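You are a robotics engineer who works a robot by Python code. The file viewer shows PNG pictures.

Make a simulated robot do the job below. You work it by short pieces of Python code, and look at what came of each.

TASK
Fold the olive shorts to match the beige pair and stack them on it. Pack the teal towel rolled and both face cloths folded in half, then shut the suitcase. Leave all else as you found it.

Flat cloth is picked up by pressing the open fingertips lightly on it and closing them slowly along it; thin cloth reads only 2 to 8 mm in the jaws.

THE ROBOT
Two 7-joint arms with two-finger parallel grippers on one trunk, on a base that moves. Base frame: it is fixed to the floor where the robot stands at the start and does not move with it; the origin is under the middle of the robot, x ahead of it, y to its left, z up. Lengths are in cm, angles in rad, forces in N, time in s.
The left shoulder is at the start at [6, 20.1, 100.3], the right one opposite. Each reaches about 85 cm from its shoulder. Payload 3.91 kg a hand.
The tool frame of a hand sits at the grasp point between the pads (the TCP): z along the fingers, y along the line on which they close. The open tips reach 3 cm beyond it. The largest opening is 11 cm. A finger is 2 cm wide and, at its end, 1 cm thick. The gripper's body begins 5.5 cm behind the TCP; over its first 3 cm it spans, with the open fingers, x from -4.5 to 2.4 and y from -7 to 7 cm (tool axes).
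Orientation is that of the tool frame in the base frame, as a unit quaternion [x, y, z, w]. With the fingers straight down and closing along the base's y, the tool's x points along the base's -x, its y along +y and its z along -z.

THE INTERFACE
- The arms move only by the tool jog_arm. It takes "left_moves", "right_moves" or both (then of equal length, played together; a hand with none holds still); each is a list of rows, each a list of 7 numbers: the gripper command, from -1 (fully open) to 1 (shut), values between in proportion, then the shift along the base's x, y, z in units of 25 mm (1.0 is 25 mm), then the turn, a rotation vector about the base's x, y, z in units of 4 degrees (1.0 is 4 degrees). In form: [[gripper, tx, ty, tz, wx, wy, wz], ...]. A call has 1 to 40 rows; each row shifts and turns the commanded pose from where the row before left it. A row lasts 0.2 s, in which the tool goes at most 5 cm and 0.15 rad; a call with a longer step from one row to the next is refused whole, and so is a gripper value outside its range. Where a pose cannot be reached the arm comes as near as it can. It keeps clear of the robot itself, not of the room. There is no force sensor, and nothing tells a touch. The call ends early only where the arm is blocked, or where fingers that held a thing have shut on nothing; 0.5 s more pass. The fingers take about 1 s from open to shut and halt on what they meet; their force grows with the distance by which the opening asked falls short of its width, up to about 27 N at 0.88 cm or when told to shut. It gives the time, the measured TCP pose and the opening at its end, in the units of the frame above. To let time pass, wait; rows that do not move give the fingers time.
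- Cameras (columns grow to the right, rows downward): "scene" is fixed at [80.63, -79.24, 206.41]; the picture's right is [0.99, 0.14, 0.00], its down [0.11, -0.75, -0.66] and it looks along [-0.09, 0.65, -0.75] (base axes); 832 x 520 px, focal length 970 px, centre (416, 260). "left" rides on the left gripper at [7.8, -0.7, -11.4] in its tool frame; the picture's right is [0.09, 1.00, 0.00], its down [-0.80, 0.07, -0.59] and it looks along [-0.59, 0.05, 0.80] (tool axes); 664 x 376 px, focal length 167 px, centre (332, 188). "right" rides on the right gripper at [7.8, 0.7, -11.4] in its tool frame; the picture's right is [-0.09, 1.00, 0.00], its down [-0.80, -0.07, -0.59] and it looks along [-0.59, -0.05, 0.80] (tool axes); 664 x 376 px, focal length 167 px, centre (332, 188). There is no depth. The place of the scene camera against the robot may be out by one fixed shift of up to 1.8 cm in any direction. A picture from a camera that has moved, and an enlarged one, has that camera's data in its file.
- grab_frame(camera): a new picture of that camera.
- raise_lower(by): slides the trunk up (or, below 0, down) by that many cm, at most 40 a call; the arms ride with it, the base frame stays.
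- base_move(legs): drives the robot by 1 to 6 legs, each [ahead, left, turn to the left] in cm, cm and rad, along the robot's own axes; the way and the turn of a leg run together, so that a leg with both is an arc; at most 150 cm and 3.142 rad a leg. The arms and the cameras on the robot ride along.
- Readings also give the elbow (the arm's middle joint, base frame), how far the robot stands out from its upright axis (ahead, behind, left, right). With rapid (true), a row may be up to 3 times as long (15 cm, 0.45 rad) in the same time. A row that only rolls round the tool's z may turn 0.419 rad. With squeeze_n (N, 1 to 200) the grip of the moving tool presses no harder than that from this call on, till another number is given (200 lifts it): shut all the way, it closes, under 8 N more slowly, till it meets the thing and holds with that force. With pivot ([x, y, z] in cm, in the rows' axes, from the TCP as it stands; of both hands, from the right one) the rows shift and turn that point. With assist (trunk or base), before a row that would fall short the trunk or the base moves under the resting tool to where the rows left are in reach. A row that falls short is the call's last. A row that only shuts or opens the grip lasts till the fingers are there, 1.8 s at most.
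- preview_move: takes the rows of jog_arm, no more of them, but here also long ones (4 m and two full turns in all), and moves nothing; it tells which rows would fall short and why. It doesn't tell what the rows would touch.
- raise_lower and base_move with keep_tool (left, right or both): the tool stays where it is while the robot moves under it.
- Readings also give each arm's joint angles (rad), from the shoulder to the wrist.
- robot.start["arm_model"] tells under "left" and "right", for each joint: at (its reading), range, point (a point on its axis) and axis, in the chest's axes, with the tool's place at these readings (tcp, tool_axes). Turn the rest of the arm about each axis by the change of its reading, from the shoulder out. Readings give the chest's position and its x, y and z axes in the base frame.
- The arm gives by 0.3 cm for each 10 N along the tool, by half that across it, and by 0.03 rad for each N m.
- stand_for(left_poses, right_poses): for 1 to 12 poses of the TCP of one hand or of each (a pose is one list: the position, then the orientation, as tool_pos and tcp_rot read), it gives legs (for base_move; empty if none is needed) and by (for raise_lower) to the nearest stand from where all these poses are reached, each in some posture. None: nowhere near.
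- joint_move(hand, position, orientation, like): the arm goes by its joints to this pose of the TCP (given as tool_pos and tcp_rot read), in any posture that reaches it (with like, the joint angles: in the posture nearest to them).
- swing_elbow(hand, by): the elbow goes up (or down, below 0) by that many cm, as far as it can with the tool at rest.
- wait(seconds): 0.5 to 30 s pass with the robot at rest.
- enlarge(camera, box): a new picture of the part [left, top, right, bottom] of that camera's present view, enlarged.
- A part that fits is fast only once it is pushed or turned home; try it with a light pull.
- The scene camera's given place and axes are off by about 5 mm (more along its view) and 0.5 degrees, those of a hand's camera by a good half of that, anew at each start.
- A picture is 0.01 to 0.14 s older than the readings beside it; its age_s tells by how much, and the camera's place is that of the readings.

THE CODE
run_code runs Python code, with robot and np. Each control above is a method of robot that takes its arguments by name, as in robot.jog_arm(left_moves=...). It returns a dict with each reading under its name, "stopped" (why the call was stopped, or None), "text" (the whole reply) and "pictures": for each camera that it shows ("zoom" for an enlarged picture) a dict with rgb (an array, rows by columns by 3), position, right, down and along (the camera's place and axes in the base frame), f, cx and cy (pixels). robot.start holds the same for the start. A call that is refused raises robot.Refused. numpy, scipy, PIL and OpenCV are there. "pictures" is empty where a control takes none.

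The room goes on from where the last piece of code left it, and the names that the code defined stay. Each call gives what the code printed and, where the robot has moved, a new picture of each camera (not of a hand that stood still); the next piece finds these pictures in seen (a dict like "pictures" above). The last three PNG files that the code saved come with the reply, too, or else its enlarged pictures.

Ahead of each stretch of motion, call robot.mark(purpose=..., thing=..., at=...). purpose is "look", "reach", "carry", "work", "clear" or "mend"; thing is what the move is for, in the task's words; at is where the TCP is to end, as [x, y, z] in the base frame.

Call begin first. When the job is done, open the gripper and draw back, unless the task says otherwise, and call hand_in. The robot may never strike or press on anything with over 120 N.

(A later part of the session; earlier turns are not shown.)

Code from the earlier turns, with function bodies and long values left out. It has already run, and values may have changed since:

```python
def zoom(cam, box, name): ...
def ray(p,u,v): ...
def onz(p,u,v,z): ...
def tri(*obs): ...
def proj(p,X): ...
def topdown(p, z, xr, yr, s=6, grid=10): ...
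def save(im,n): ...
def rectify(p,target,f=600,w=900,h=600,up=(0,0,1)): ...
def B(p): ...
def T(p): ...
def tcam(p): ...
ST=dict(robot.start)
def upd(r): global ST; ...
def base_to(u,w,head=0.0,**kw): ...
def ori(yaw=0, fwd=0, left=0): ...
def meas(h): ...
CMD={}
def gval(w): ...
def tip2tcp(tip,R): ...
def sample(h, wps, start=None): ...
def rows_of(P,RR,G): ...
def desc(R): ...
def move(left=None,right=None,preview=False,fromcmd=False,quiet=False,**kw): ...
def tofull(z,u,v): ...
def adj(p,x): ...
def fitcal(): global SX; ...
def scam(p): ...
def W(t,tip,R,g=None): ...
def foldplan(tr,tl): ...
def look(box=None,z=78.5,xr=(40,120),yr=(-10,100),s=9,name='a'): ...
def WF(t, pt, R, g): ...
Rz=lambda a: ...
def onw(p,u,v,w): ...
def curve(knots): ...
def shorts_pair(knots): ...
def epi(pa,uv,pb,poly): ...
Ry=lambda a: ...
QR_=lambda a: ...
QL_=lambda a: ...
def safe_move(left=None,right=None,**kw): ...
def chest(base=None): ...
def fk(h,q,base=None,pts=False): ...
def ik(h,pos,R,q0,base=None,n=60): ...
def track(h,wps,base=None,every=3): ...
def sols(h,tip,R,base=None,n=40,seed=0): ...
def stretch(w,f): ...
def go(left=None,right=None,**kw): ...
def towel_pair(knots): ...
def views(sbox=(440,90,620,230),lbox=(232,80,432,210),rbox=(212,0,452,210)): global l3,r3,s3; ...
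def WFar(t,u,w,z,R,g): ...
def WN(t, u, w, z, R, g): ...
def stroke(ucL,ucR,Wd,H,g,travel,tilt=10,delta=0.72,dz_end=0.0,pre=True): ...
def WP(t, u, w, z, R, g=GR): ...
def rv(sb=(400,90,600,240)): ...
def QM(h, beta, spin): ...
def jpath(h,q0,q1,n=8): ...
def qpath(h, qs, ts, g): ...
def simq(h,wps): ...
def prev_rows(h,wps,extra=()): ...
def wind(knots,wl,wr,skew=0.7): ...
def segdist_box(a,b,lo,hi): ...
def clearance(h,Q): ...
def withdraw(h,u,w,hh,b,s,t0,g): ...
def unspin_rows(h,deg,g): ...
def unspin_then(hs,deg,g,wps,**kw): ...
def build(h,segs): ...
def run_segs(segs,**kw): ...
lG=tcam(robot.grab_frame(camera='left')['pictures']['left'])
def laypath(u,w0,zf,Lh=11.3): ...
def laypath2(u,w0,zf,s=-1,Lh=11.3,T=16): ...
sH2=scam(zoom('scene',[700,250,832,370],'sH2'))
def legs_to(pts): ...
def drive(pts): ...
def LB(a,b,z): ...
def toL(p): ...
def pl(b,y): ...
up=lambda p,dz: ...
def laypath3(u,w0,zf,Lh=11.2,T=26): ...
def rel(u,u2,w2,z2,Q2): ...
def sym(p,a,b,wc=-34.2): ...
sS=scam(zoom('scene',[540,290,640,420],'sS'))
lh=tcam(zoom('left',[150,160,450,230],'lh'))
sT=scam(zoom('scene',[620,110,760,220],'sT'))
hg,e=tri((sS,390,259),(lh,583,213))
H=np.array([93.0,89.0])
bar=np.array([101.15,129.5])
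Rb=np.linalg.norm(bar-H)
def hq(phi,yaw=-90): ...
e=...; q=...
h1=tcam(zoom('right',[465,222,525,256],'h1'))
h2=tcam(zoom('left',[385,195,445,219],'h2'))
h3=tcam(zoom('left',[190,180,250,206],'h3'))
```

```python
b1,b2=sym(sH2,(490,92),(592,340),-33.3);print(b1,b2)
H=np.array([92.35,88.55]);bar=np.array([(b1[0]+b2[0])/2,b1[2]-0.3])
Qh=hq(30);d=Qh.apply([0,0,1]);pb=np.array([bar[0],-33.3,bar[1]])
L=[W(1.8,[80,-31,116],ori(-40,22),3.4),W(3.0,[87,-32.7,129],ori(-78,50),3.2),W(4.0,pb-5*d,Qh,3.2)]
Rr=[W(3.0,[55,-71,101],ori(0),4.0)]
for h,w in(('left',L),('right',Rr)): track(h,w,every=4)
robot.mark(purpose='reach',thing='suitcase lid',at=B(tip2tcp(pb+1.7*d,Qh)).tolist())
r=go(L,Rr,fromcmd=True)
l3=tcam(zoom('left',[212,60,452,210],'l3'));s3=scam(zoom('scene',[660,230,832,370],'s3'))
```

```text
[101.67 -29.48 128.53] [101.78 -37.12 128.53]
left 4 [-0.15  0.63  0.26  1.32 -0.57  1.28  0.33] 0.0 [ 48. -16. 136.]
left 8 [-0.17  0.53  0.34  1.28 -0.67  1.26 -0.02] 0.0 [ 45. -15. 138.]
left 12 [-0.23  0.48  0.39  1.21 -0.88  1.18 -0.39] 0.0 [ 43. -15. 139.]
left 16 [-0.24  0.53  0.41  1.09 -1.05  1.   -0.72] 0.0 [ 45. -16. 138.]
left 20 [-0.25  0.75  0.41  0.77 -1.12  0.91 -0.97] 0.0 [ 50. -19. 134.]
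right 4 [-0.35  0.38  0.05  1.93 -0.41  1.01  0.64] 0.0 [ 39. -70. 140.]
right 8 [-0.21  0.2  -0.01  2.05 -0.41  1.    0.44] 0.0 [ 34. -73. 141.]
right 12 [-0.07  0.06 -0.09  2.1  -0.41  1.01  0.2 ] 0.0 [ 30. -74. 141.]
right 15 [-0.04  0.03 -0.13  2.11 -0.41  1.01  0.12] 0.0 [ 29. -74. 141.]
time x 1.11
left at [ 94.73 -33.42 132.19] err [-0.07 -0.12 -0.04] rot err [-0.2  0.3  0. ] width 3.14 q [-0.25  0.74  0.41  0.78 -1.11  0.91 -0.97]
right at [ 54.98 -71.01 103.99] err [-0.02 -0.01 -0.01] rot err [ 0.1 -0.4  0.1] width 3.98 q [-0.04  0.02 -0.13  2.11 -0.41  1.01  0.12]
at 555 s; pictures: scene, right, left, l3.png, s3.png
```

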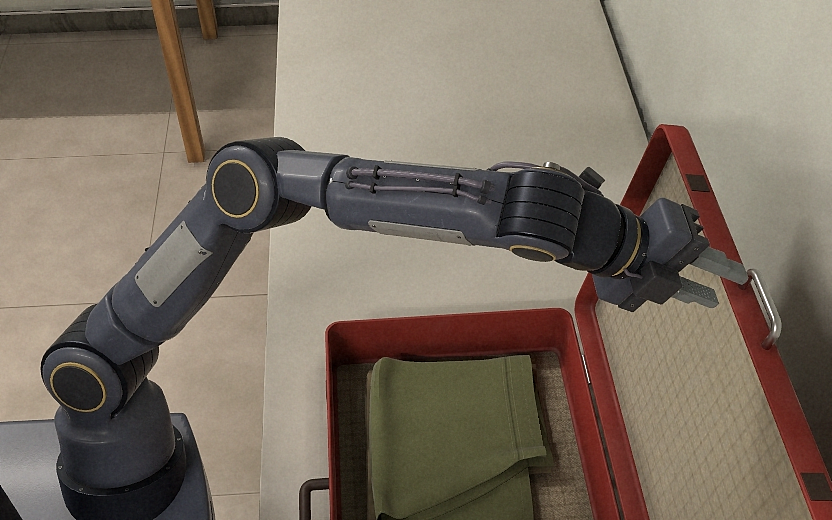

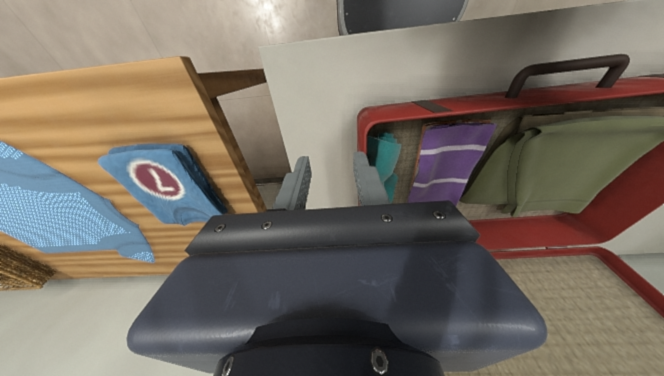

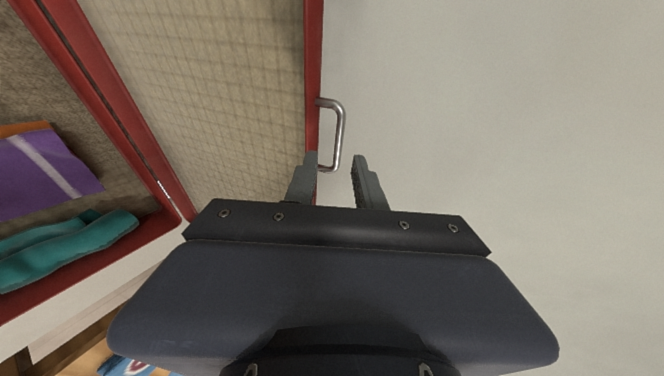

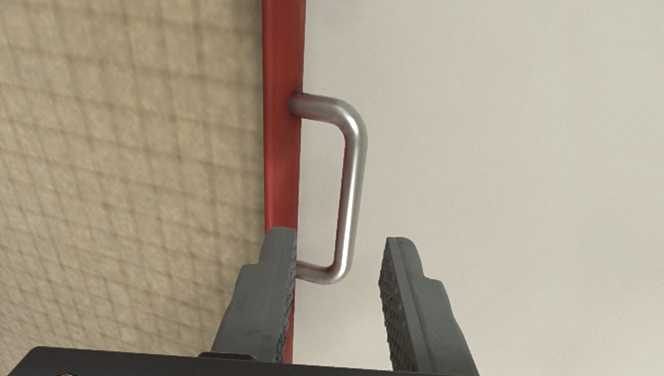

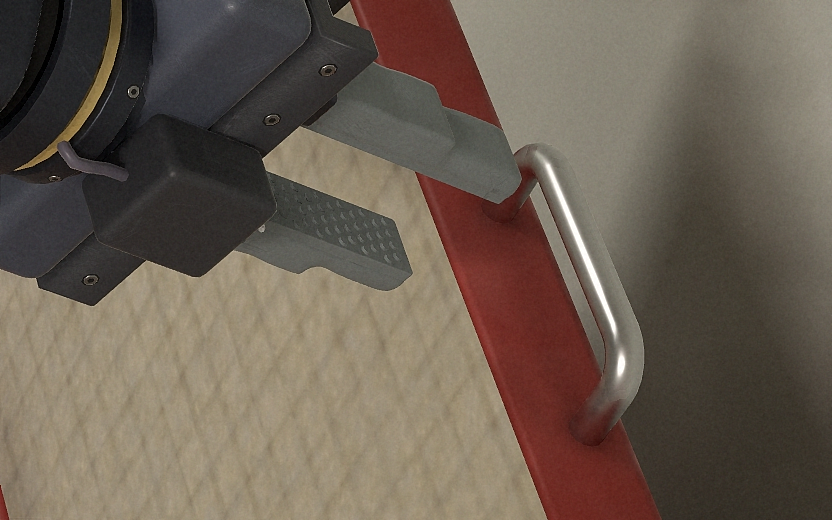

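```python
l4=tcam(zoom('left',[295,88,375,182],'l4'))
fl=tri((l3,294,104),(sH2,445,160));fr=tri((l3,296,270),(sH2,551,412));print('feet',fl,fr)
# bar axis: intersect the planes through each camera and the bar's centre line
def plane(p,a,b):
    o,d1=ray(p,*a);_,d2=ray(p,*b);n=np.cross(d1,d2);return n/np.linalg.norm(n),o
def line_at(pl1,pl2,w):
    A=np.array([[pl1[0][0],pl1[0][2]],[pl2[0][0],pl2[0][2]]]);b=np.array([pl1[0]@pl1[1]-pl1[0][1]*w,pl2[0]@pl2[1]-pl2[0][1]*w]);return np.linalg.solve(A,b)
p1=plane(l3,(355,150),(345,250));p2=plane(sH2,(510,125),(583,285))
print('bar',line_at(p1,p2,-33.3))
p1=plane(l3,(262,10),(265,220));p2=plane(sH2,(312,10),(505,510));print('inner edge',line_at(p1,p2,-33.3))
p1=plane(l3,(305,10),(298,220));p2=plane(sH2,(423,5),(630,515));print('outer edge',line_at(p1,p2,-33.3))
print(meas('left')[0]+3*meas('left')[1].apply([0,0,1]), proj(s3,meas('left')[0]+meas('left')[1].apply([-1,1.57,3])),proj(s3,meas('left')[0]+meas('left')[1].apply([-1,-1.57,3])))
```

```text
feet (array([101.55, -29.03, 125.57]), [0.13, 0.13]) (array([101.54, -37.26, 126.08]), [0.12, 0.12])
bar [101.76 128.9 ]
inner edge [ 99.63 125.55]
outer edge [102.54 125.53]
[ 97.32 -33.42 130.68] [498.63 213.04] [416.28 279.5 ]
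at 555 s; pictures: l4.png
```

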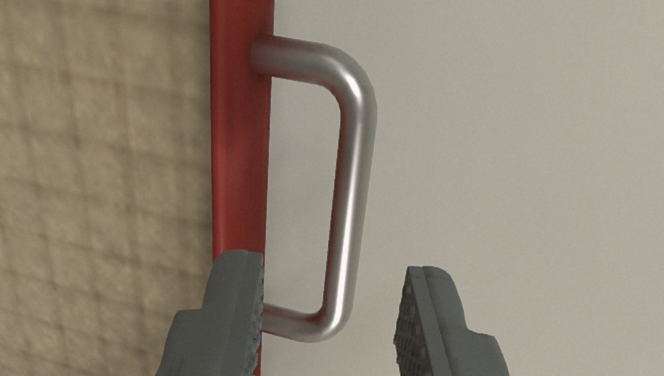

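```python
bar=np.array([101.85,128.85]);pb=np.array([bar[0],-33.2,bar[1]])
tipg=pb+1.6*d
L=[W(0.8,pb-1.8*d,Qh,2.5),W(1.8,tipg,Qh,2.5)]
r=go(L,None,fromcmd=True,squeeze_n=15)
l3=tcam(zoom('left',[272,90,392,210],'l3'));s3=scam(zoom('scene',[700,250,832,360],'s3'))
```

```text
left at [100.67 -33.35 129.53] err [ 0.04 -0.15 -0.02] rot err [-0.1  0.   0. ] width 2.53 q [-0.27  0.98  0.43  0.41 -1.08  0.93 -1.16]
at 557 s; pictures: scene, left, l3.png, s3.png
```

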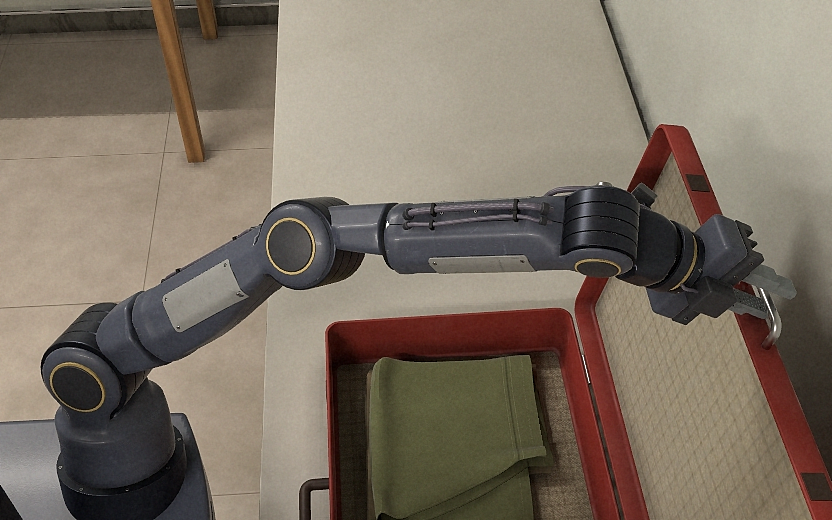

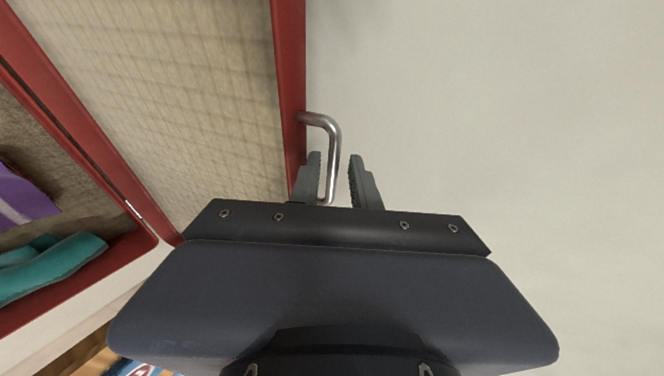

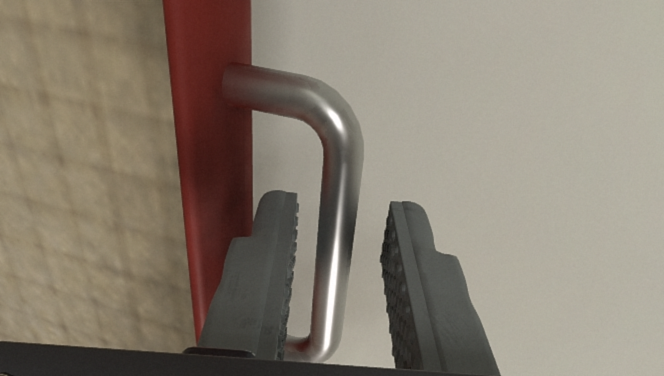

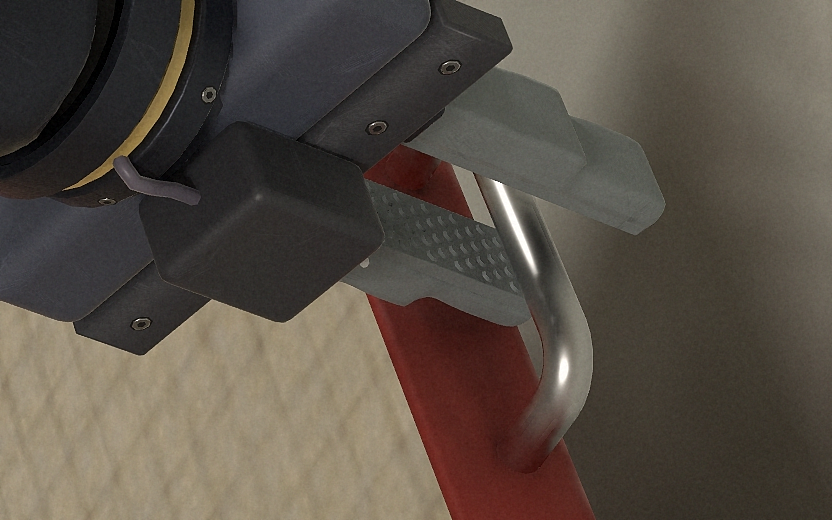

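```python
bar=np.array([101.8,128.75]);Rb=np.linalg.norm(bar-H);a0=np.degrees(np.arctan2(bar[1]-H[1],H[0]-bar[0]));print(Rb,a0)
def arcpose(al,phi,dep=1.65):
    p=np.array([H[0]-Rb*np.cos(np.radians(al)),-33.25,H[1]+Rb*np.sin(np.radians(al))]);R=hq(phi);return p+dep*R.apply([0,0,1]),R
def arc(knots,g=0):
    tt,Y=curve(knots);return [W(t,*arcpose(al,phi),g) for t,(al,phi) in zip(tt,Y)]
tp,R_=arcpose(a0,30)
r=go([W(0.8,tp,R_,1.2),W(1.0,tp,R_,0),W(1.8,tp,R_,0)],None,fromcmd=True,squeeze_n=15)
if r and ST['left_gripper_width']>0.5:
    L=arc([(0,a0,30),(3.0,73,42)])
    robot.mark(purpose='work',thing='suitcase lid',at=B(L[-1][1]).tolist())
    r=safe_move(L,None,fromcmd=True)
l3=tcam(zoom('left',[272,90,392,210],'l3'));s3=scam(zoom('scene',[440,170,720,345],'s3'))
```

```text
41.2957927639124 103.22860315589293
left at [100.54 -33.4  129.3 ] err [-0.09 -0.15 -0.12] rot err [ 0.2  0.4 -0.2] width 0.98 q [-0.27  0.98  0.43  0.41 -1.07  0.93 -1.16]
left at [ 79.24 -33.66 128.93] err [-0.03 -0.41 -0.01] rot err [-0.3 -0.4 -0.4] width 0.98 q [-0.22  0.35  0.44  1.38 -1.    1.01 -0.76]
at 563 s; pictures: scene, left, l3.png, s3.png
```

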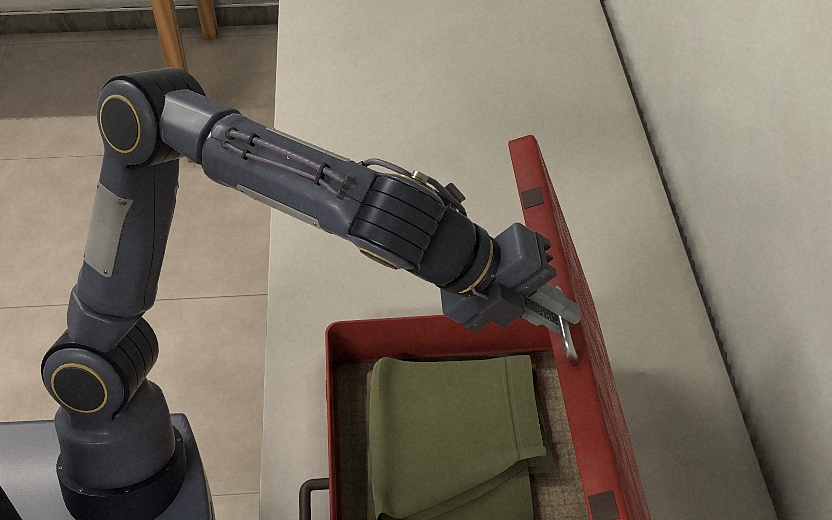

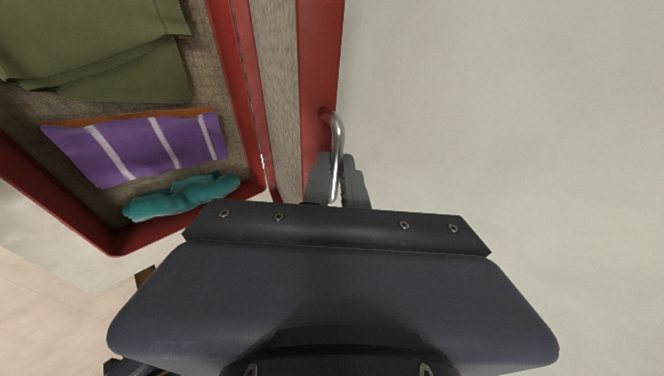

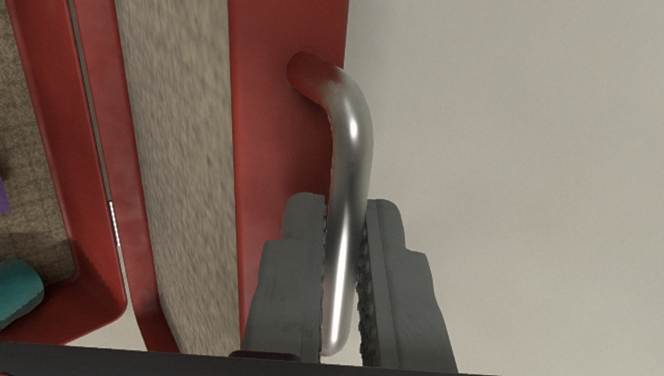

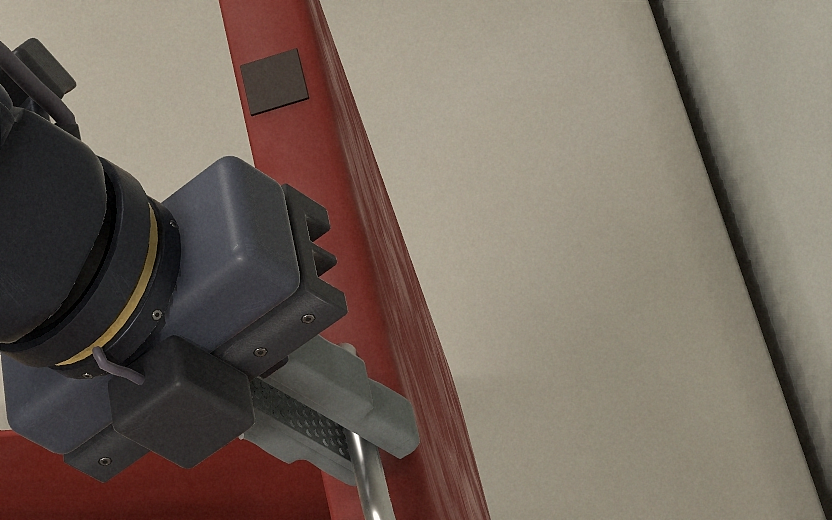

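```python
p2=plane(s3,(358,440),(374,510));o=p2[1];n=p2[0]
m,Rm=meas('left');dd=Rm.apply([0,0,1]);s=(n@(o-m))/(n@dd);print('bar beyond TCP',s,'depth',3-s,m+s*dd)
robot.mark(purpose='work',thing='suitcase lid',at=B(m).tolist())
r=base_to(9.0,-42.5,0.0,keep_tool='left')
print(meas('left')[0],meas('right')[0],ST['left_gripper_width'],np.round(ST['left_joint angles'],2),ST['chest position'])
l3=tcam(zoom('left',[272,90,392,210],'l3'));s3=scam(zoom('scene',[440,220,720,395],'s3'))
```

```text
bar beyond TCP 1.5431192242163527 depth 1.4568807757836473 [ 80.4  -33.67 127.91]
base [  9.48 -42.97] 0.001 stopped None
[ 79.38 -33.64 128.98] [ 42.72 -70.95 103.96] 0.98 [-0.26  0.74  0.42  0.78 -0.98  1.1  -1.04] [18.45, -39.73, 109.18]
at 566 s; pictures: scene, right, l3.png, s3.png
```

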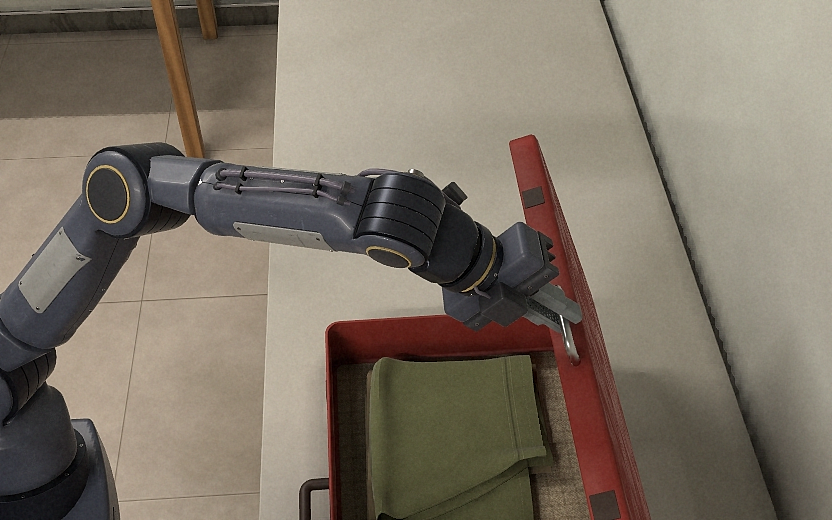

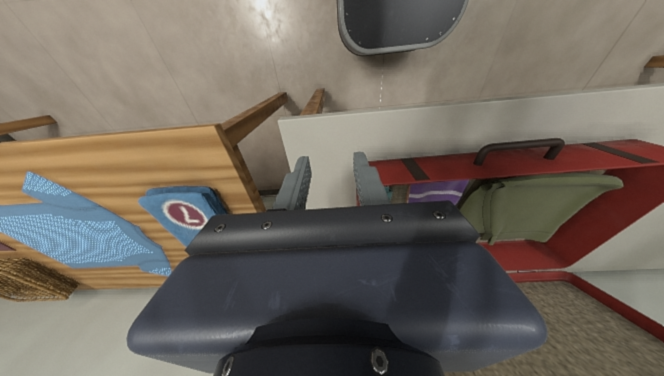

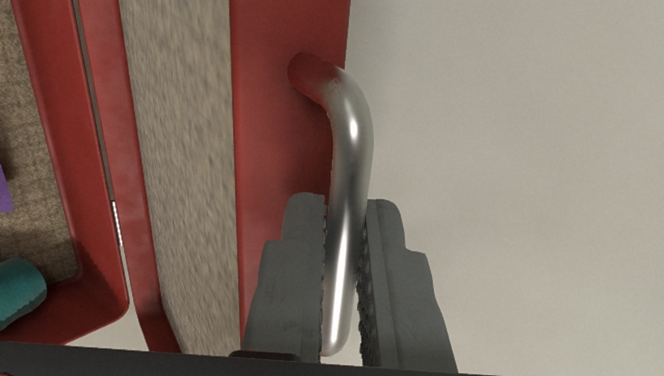

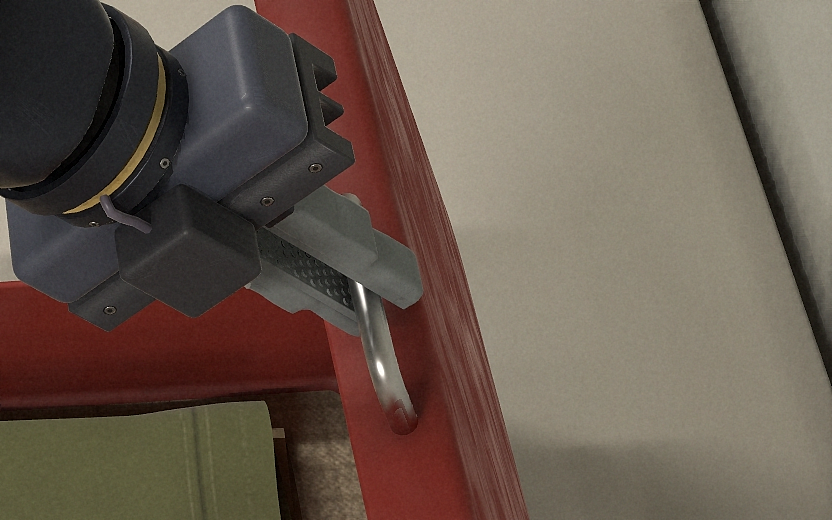

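```python
m,Rm=meas('left');CMD['left']=(m,Rm);CMD['right']=meas('right')
pbar=m+1.45*Rm.apply([0,0,1]);a1=np.degrees(np.arctan2(pbar[2]-H[1],H[0]-pbar[0]));R1=np.hypot(pbar[0]-H[0],pbar[2]-H[1]);print(a1,R1)
def arc2(knots,g=0):
    tt,Y=curve(knots);out=[]
    for t,(al,phi,rr,w) in zip(tt,Y):
        R=hq(phi);p=np.array([H[0]-rr*np.cos(np.radians(al)),w,H[1]+rr*np.sin(np.radians(al))]);out.append(W(t,p+1.55*R.apply([0,0,1]),R,g))
    return out
L=arc2([(0,a1,42,R1,m[1]),(5.0,9,45,41.25,m[1]-0.5)])
track('left',L,every=5)
robot.mark(purpose='work',thing='suitcase lid',at=B(L[-1][1]).tolist())
r=safe_move(L,None,fromcmd=True)
l3=tcam(zoom('left',[272,90,392,210],'l3'));r3=tcam(zoom('right',[340,90,664,273],'r3'));s3=scam(zoom('scene',[250,280,650,520],'s3'))
```

```text
73.21947920437613 41.20868882107127
left 5 [-0.23  0.59  0.4   1.08 -1.    1.01 -0.89] 0.0 [ 34. -17. 137.]
left 10 [-0.23  0.34  0.37  1.61 -1.08  0.86 -0.58] 0.0 [ 26. -14. 140.]
left 15 [-0.29  0.25  0.31  2.09 -1.39  0.71 -0.07] 0.0 [ 23. -14. 141.]
left 20 [-0.31  0.44  0.26  2.35 -1.93  0.76  0.58] 0.0 [ 29. -16. 139.]
left 25 [-0.28  0.61  0.25  2.4  -2.16  0.86  0.82] 0.0 [ 34. -18. 137.]
left at [ 50.54 -34.05  96.06] err [-0.04  0.09  0.03] rot err [-0.1  0.1  0. ] width 0.99 q [-0.29  0.6   0.24  2.4  -2.15  0.85  0.82]
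at 572 s; pictures: scene, left, l3.png, r3.png, s3.png
```

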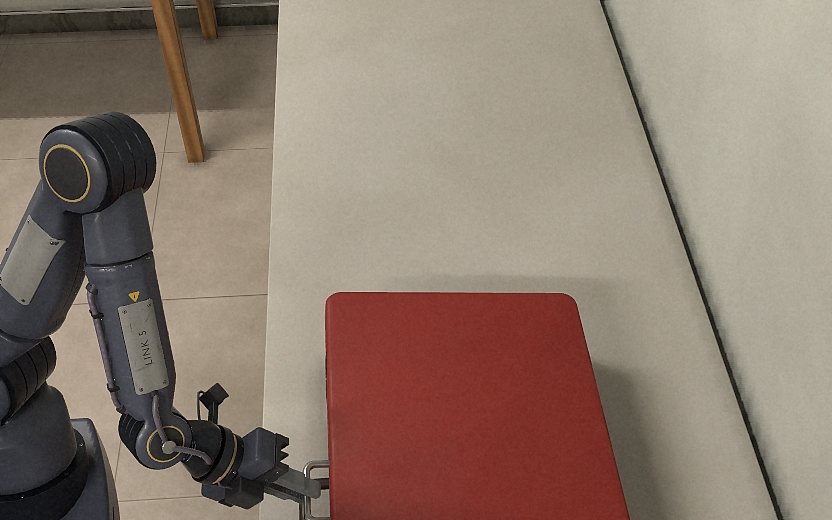

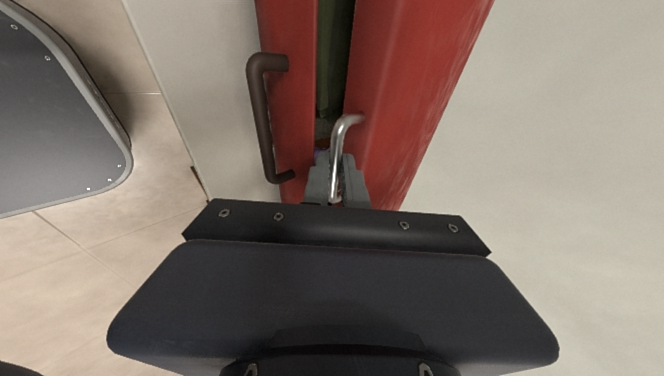

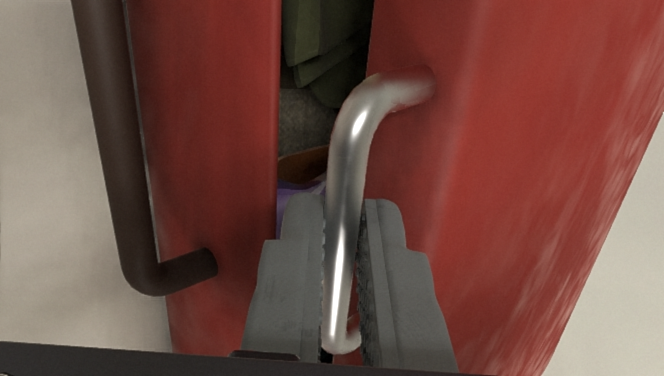

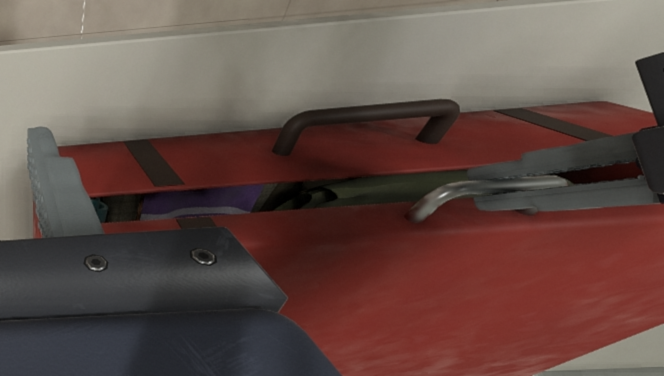

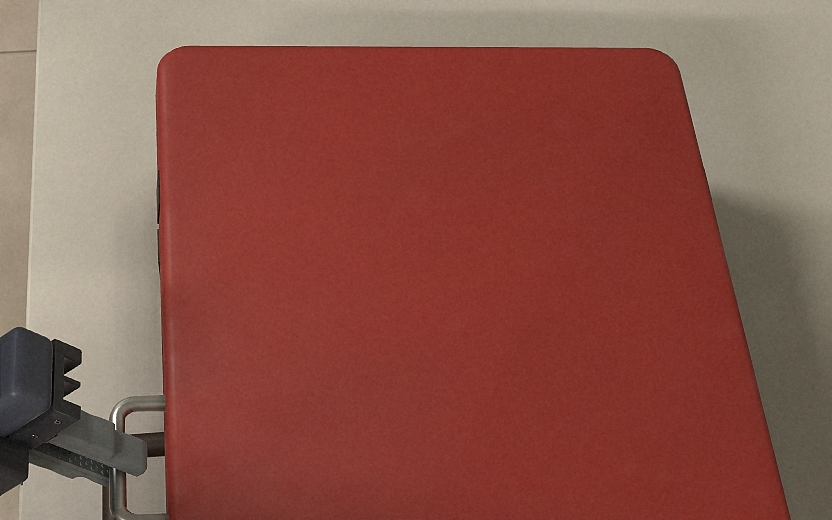

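```python
w1=CMD['left'][0][1]
L=arc2([(0,9,45,41.25,w1),(1.8,2.4,46,41.25,w1)])
robot.mark(purpose='work',thing='suitcase lid',at=B(L[-1][1]).tolist())
r=safe_move(L,None,fromcmd=True)
l3=tcam(zoom('left',[252,40,402,210],'l3'));r3=tcam(zoom('right',[340,90,664,273],'r3'))
```

```text
left at [ 50.12 -34.06  91.88] err [-0.01  0.08  0.56] rot err [-0.1 -0.7  0.1] width 0.99 q [-0.25  0.77  0.23  2.4  -2.32  0.97  0.97]
at 574 s; pictures: scene, left, l3.png, r3.png
```

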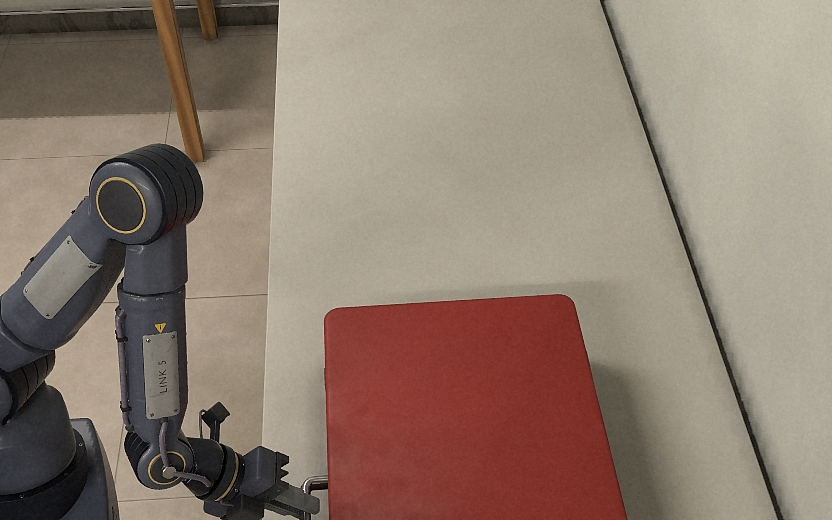

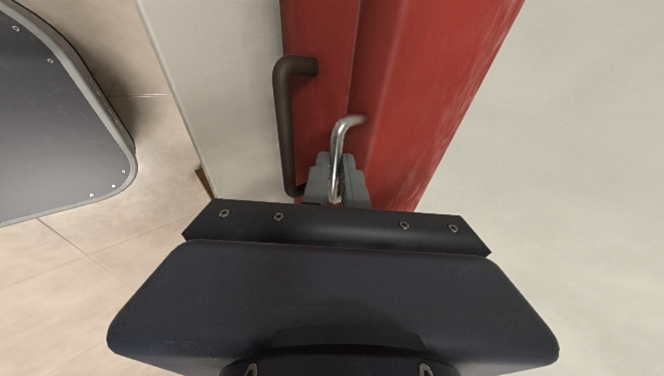

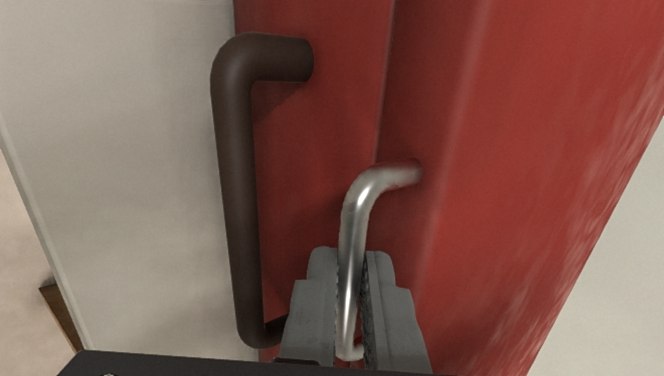

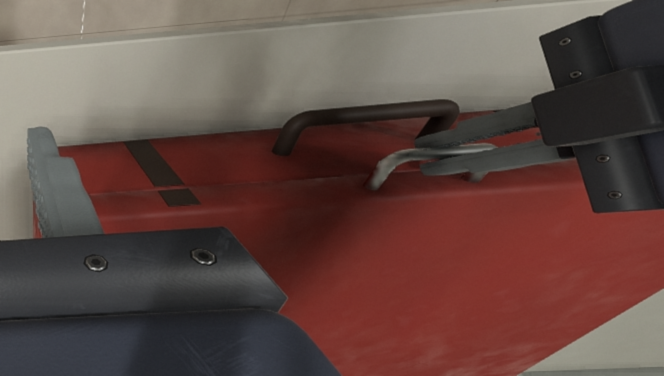

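```python
Qc=hq(46);dc=Qc.apply([0,0,1]);t0=CMD['left'][0]+3*dc+[0,0,0.5]
L=[W(0.4,t0,Qc,0),W(0.6,t0,Qc,2.2),W(1.4,t0,Qc,2.2),W(2.2,t0-4.0*dc,Qc,2.3),W(3.8,[45,-28,103],hq(70),6)]
track('left',L,every=5)
robot.mark(purpose='clear',thing='suitcase lid',at=B(L[-1][1]).tolist())
r=go(L,None,fromcmd=True)
l3=tcam(zoom('left',[200,0,664,263],'l3'));r3=tcam(zoom('right',[340,110,664,230],'r3'));s3=scam(zoom('scene',[250,280,650,520],'s3'))
```

```text
left 5 [-0.24  0.77  0.23  2.39 -2.31  0.94  0.95] 0.0 [ 38. -19. 134.]
left 10 [-0.29  0.69  0.26  2.46 -2.22  0.95  0.94] 0.0 [ 36. -19. 136.]
left 15 [-0.29  0.22  0.27  2.43 -1.38  0.62  0.09] 0.0 [ 22. -13. 141.]
left 19 [-0.16  0.03  0.3   2.27 -0.69  0.78 -0.69] 0.0 [ 16. -11. 141.]
left at [ 43.93 -27.89 105.89] err [-0.04  0.11  0.07] rot err [ 0.1 -0.1 -0.1] width 6.0 q [-0.16  0.02  0.3   2.28 -0.68  0.79 -0.7 ]
at 578 s; pictures: scene, left, l3.png, r3.png, s3.png
```

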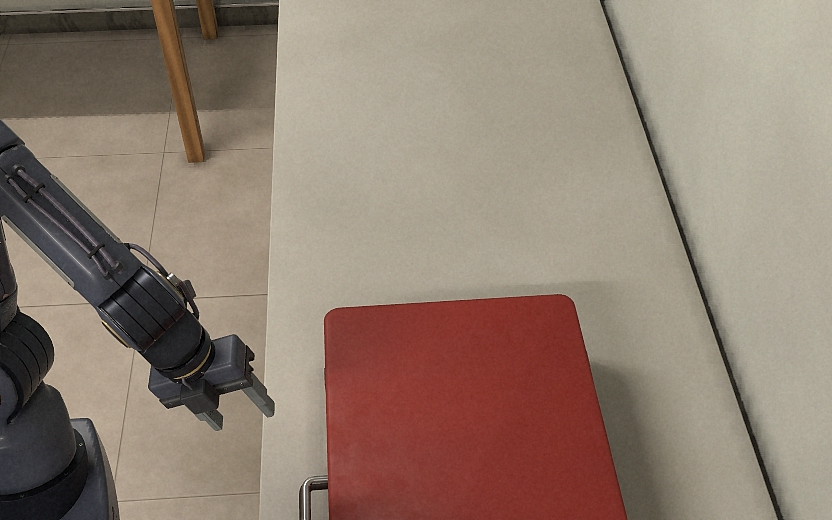

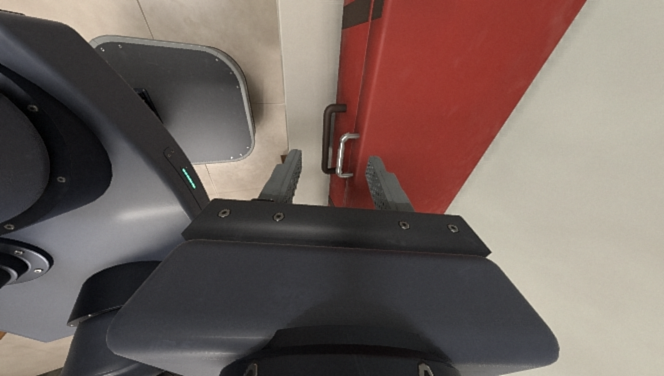

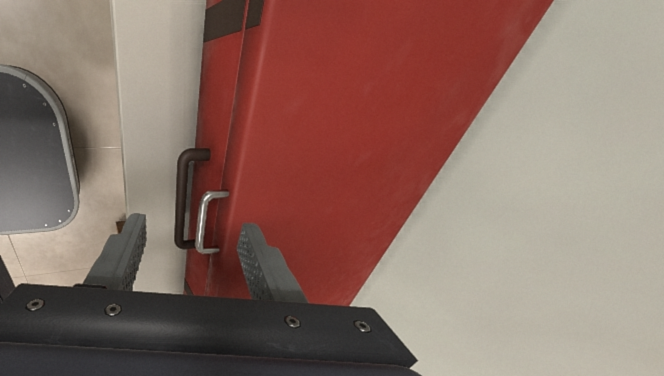

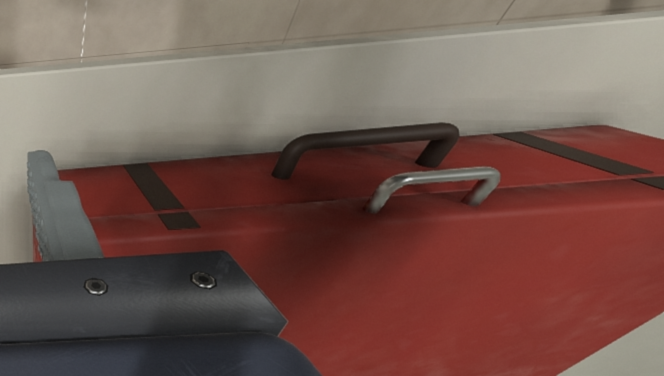

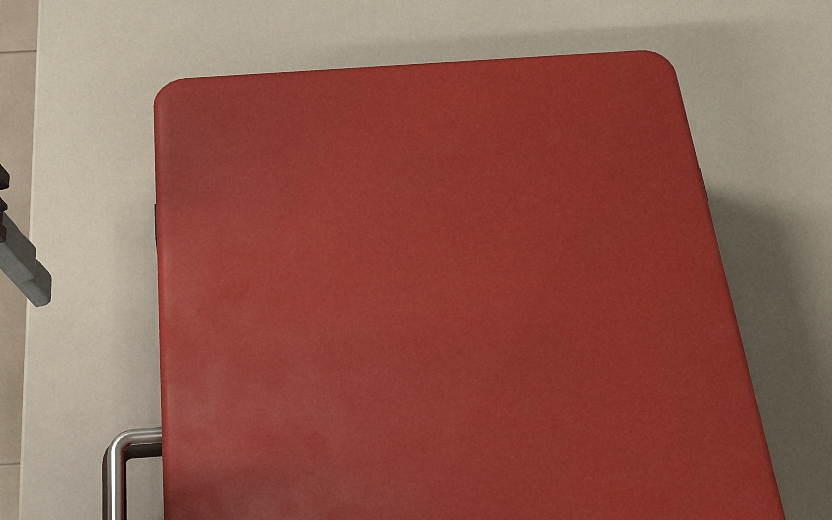

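Request:
hand_in()

```text
Handed in.
```

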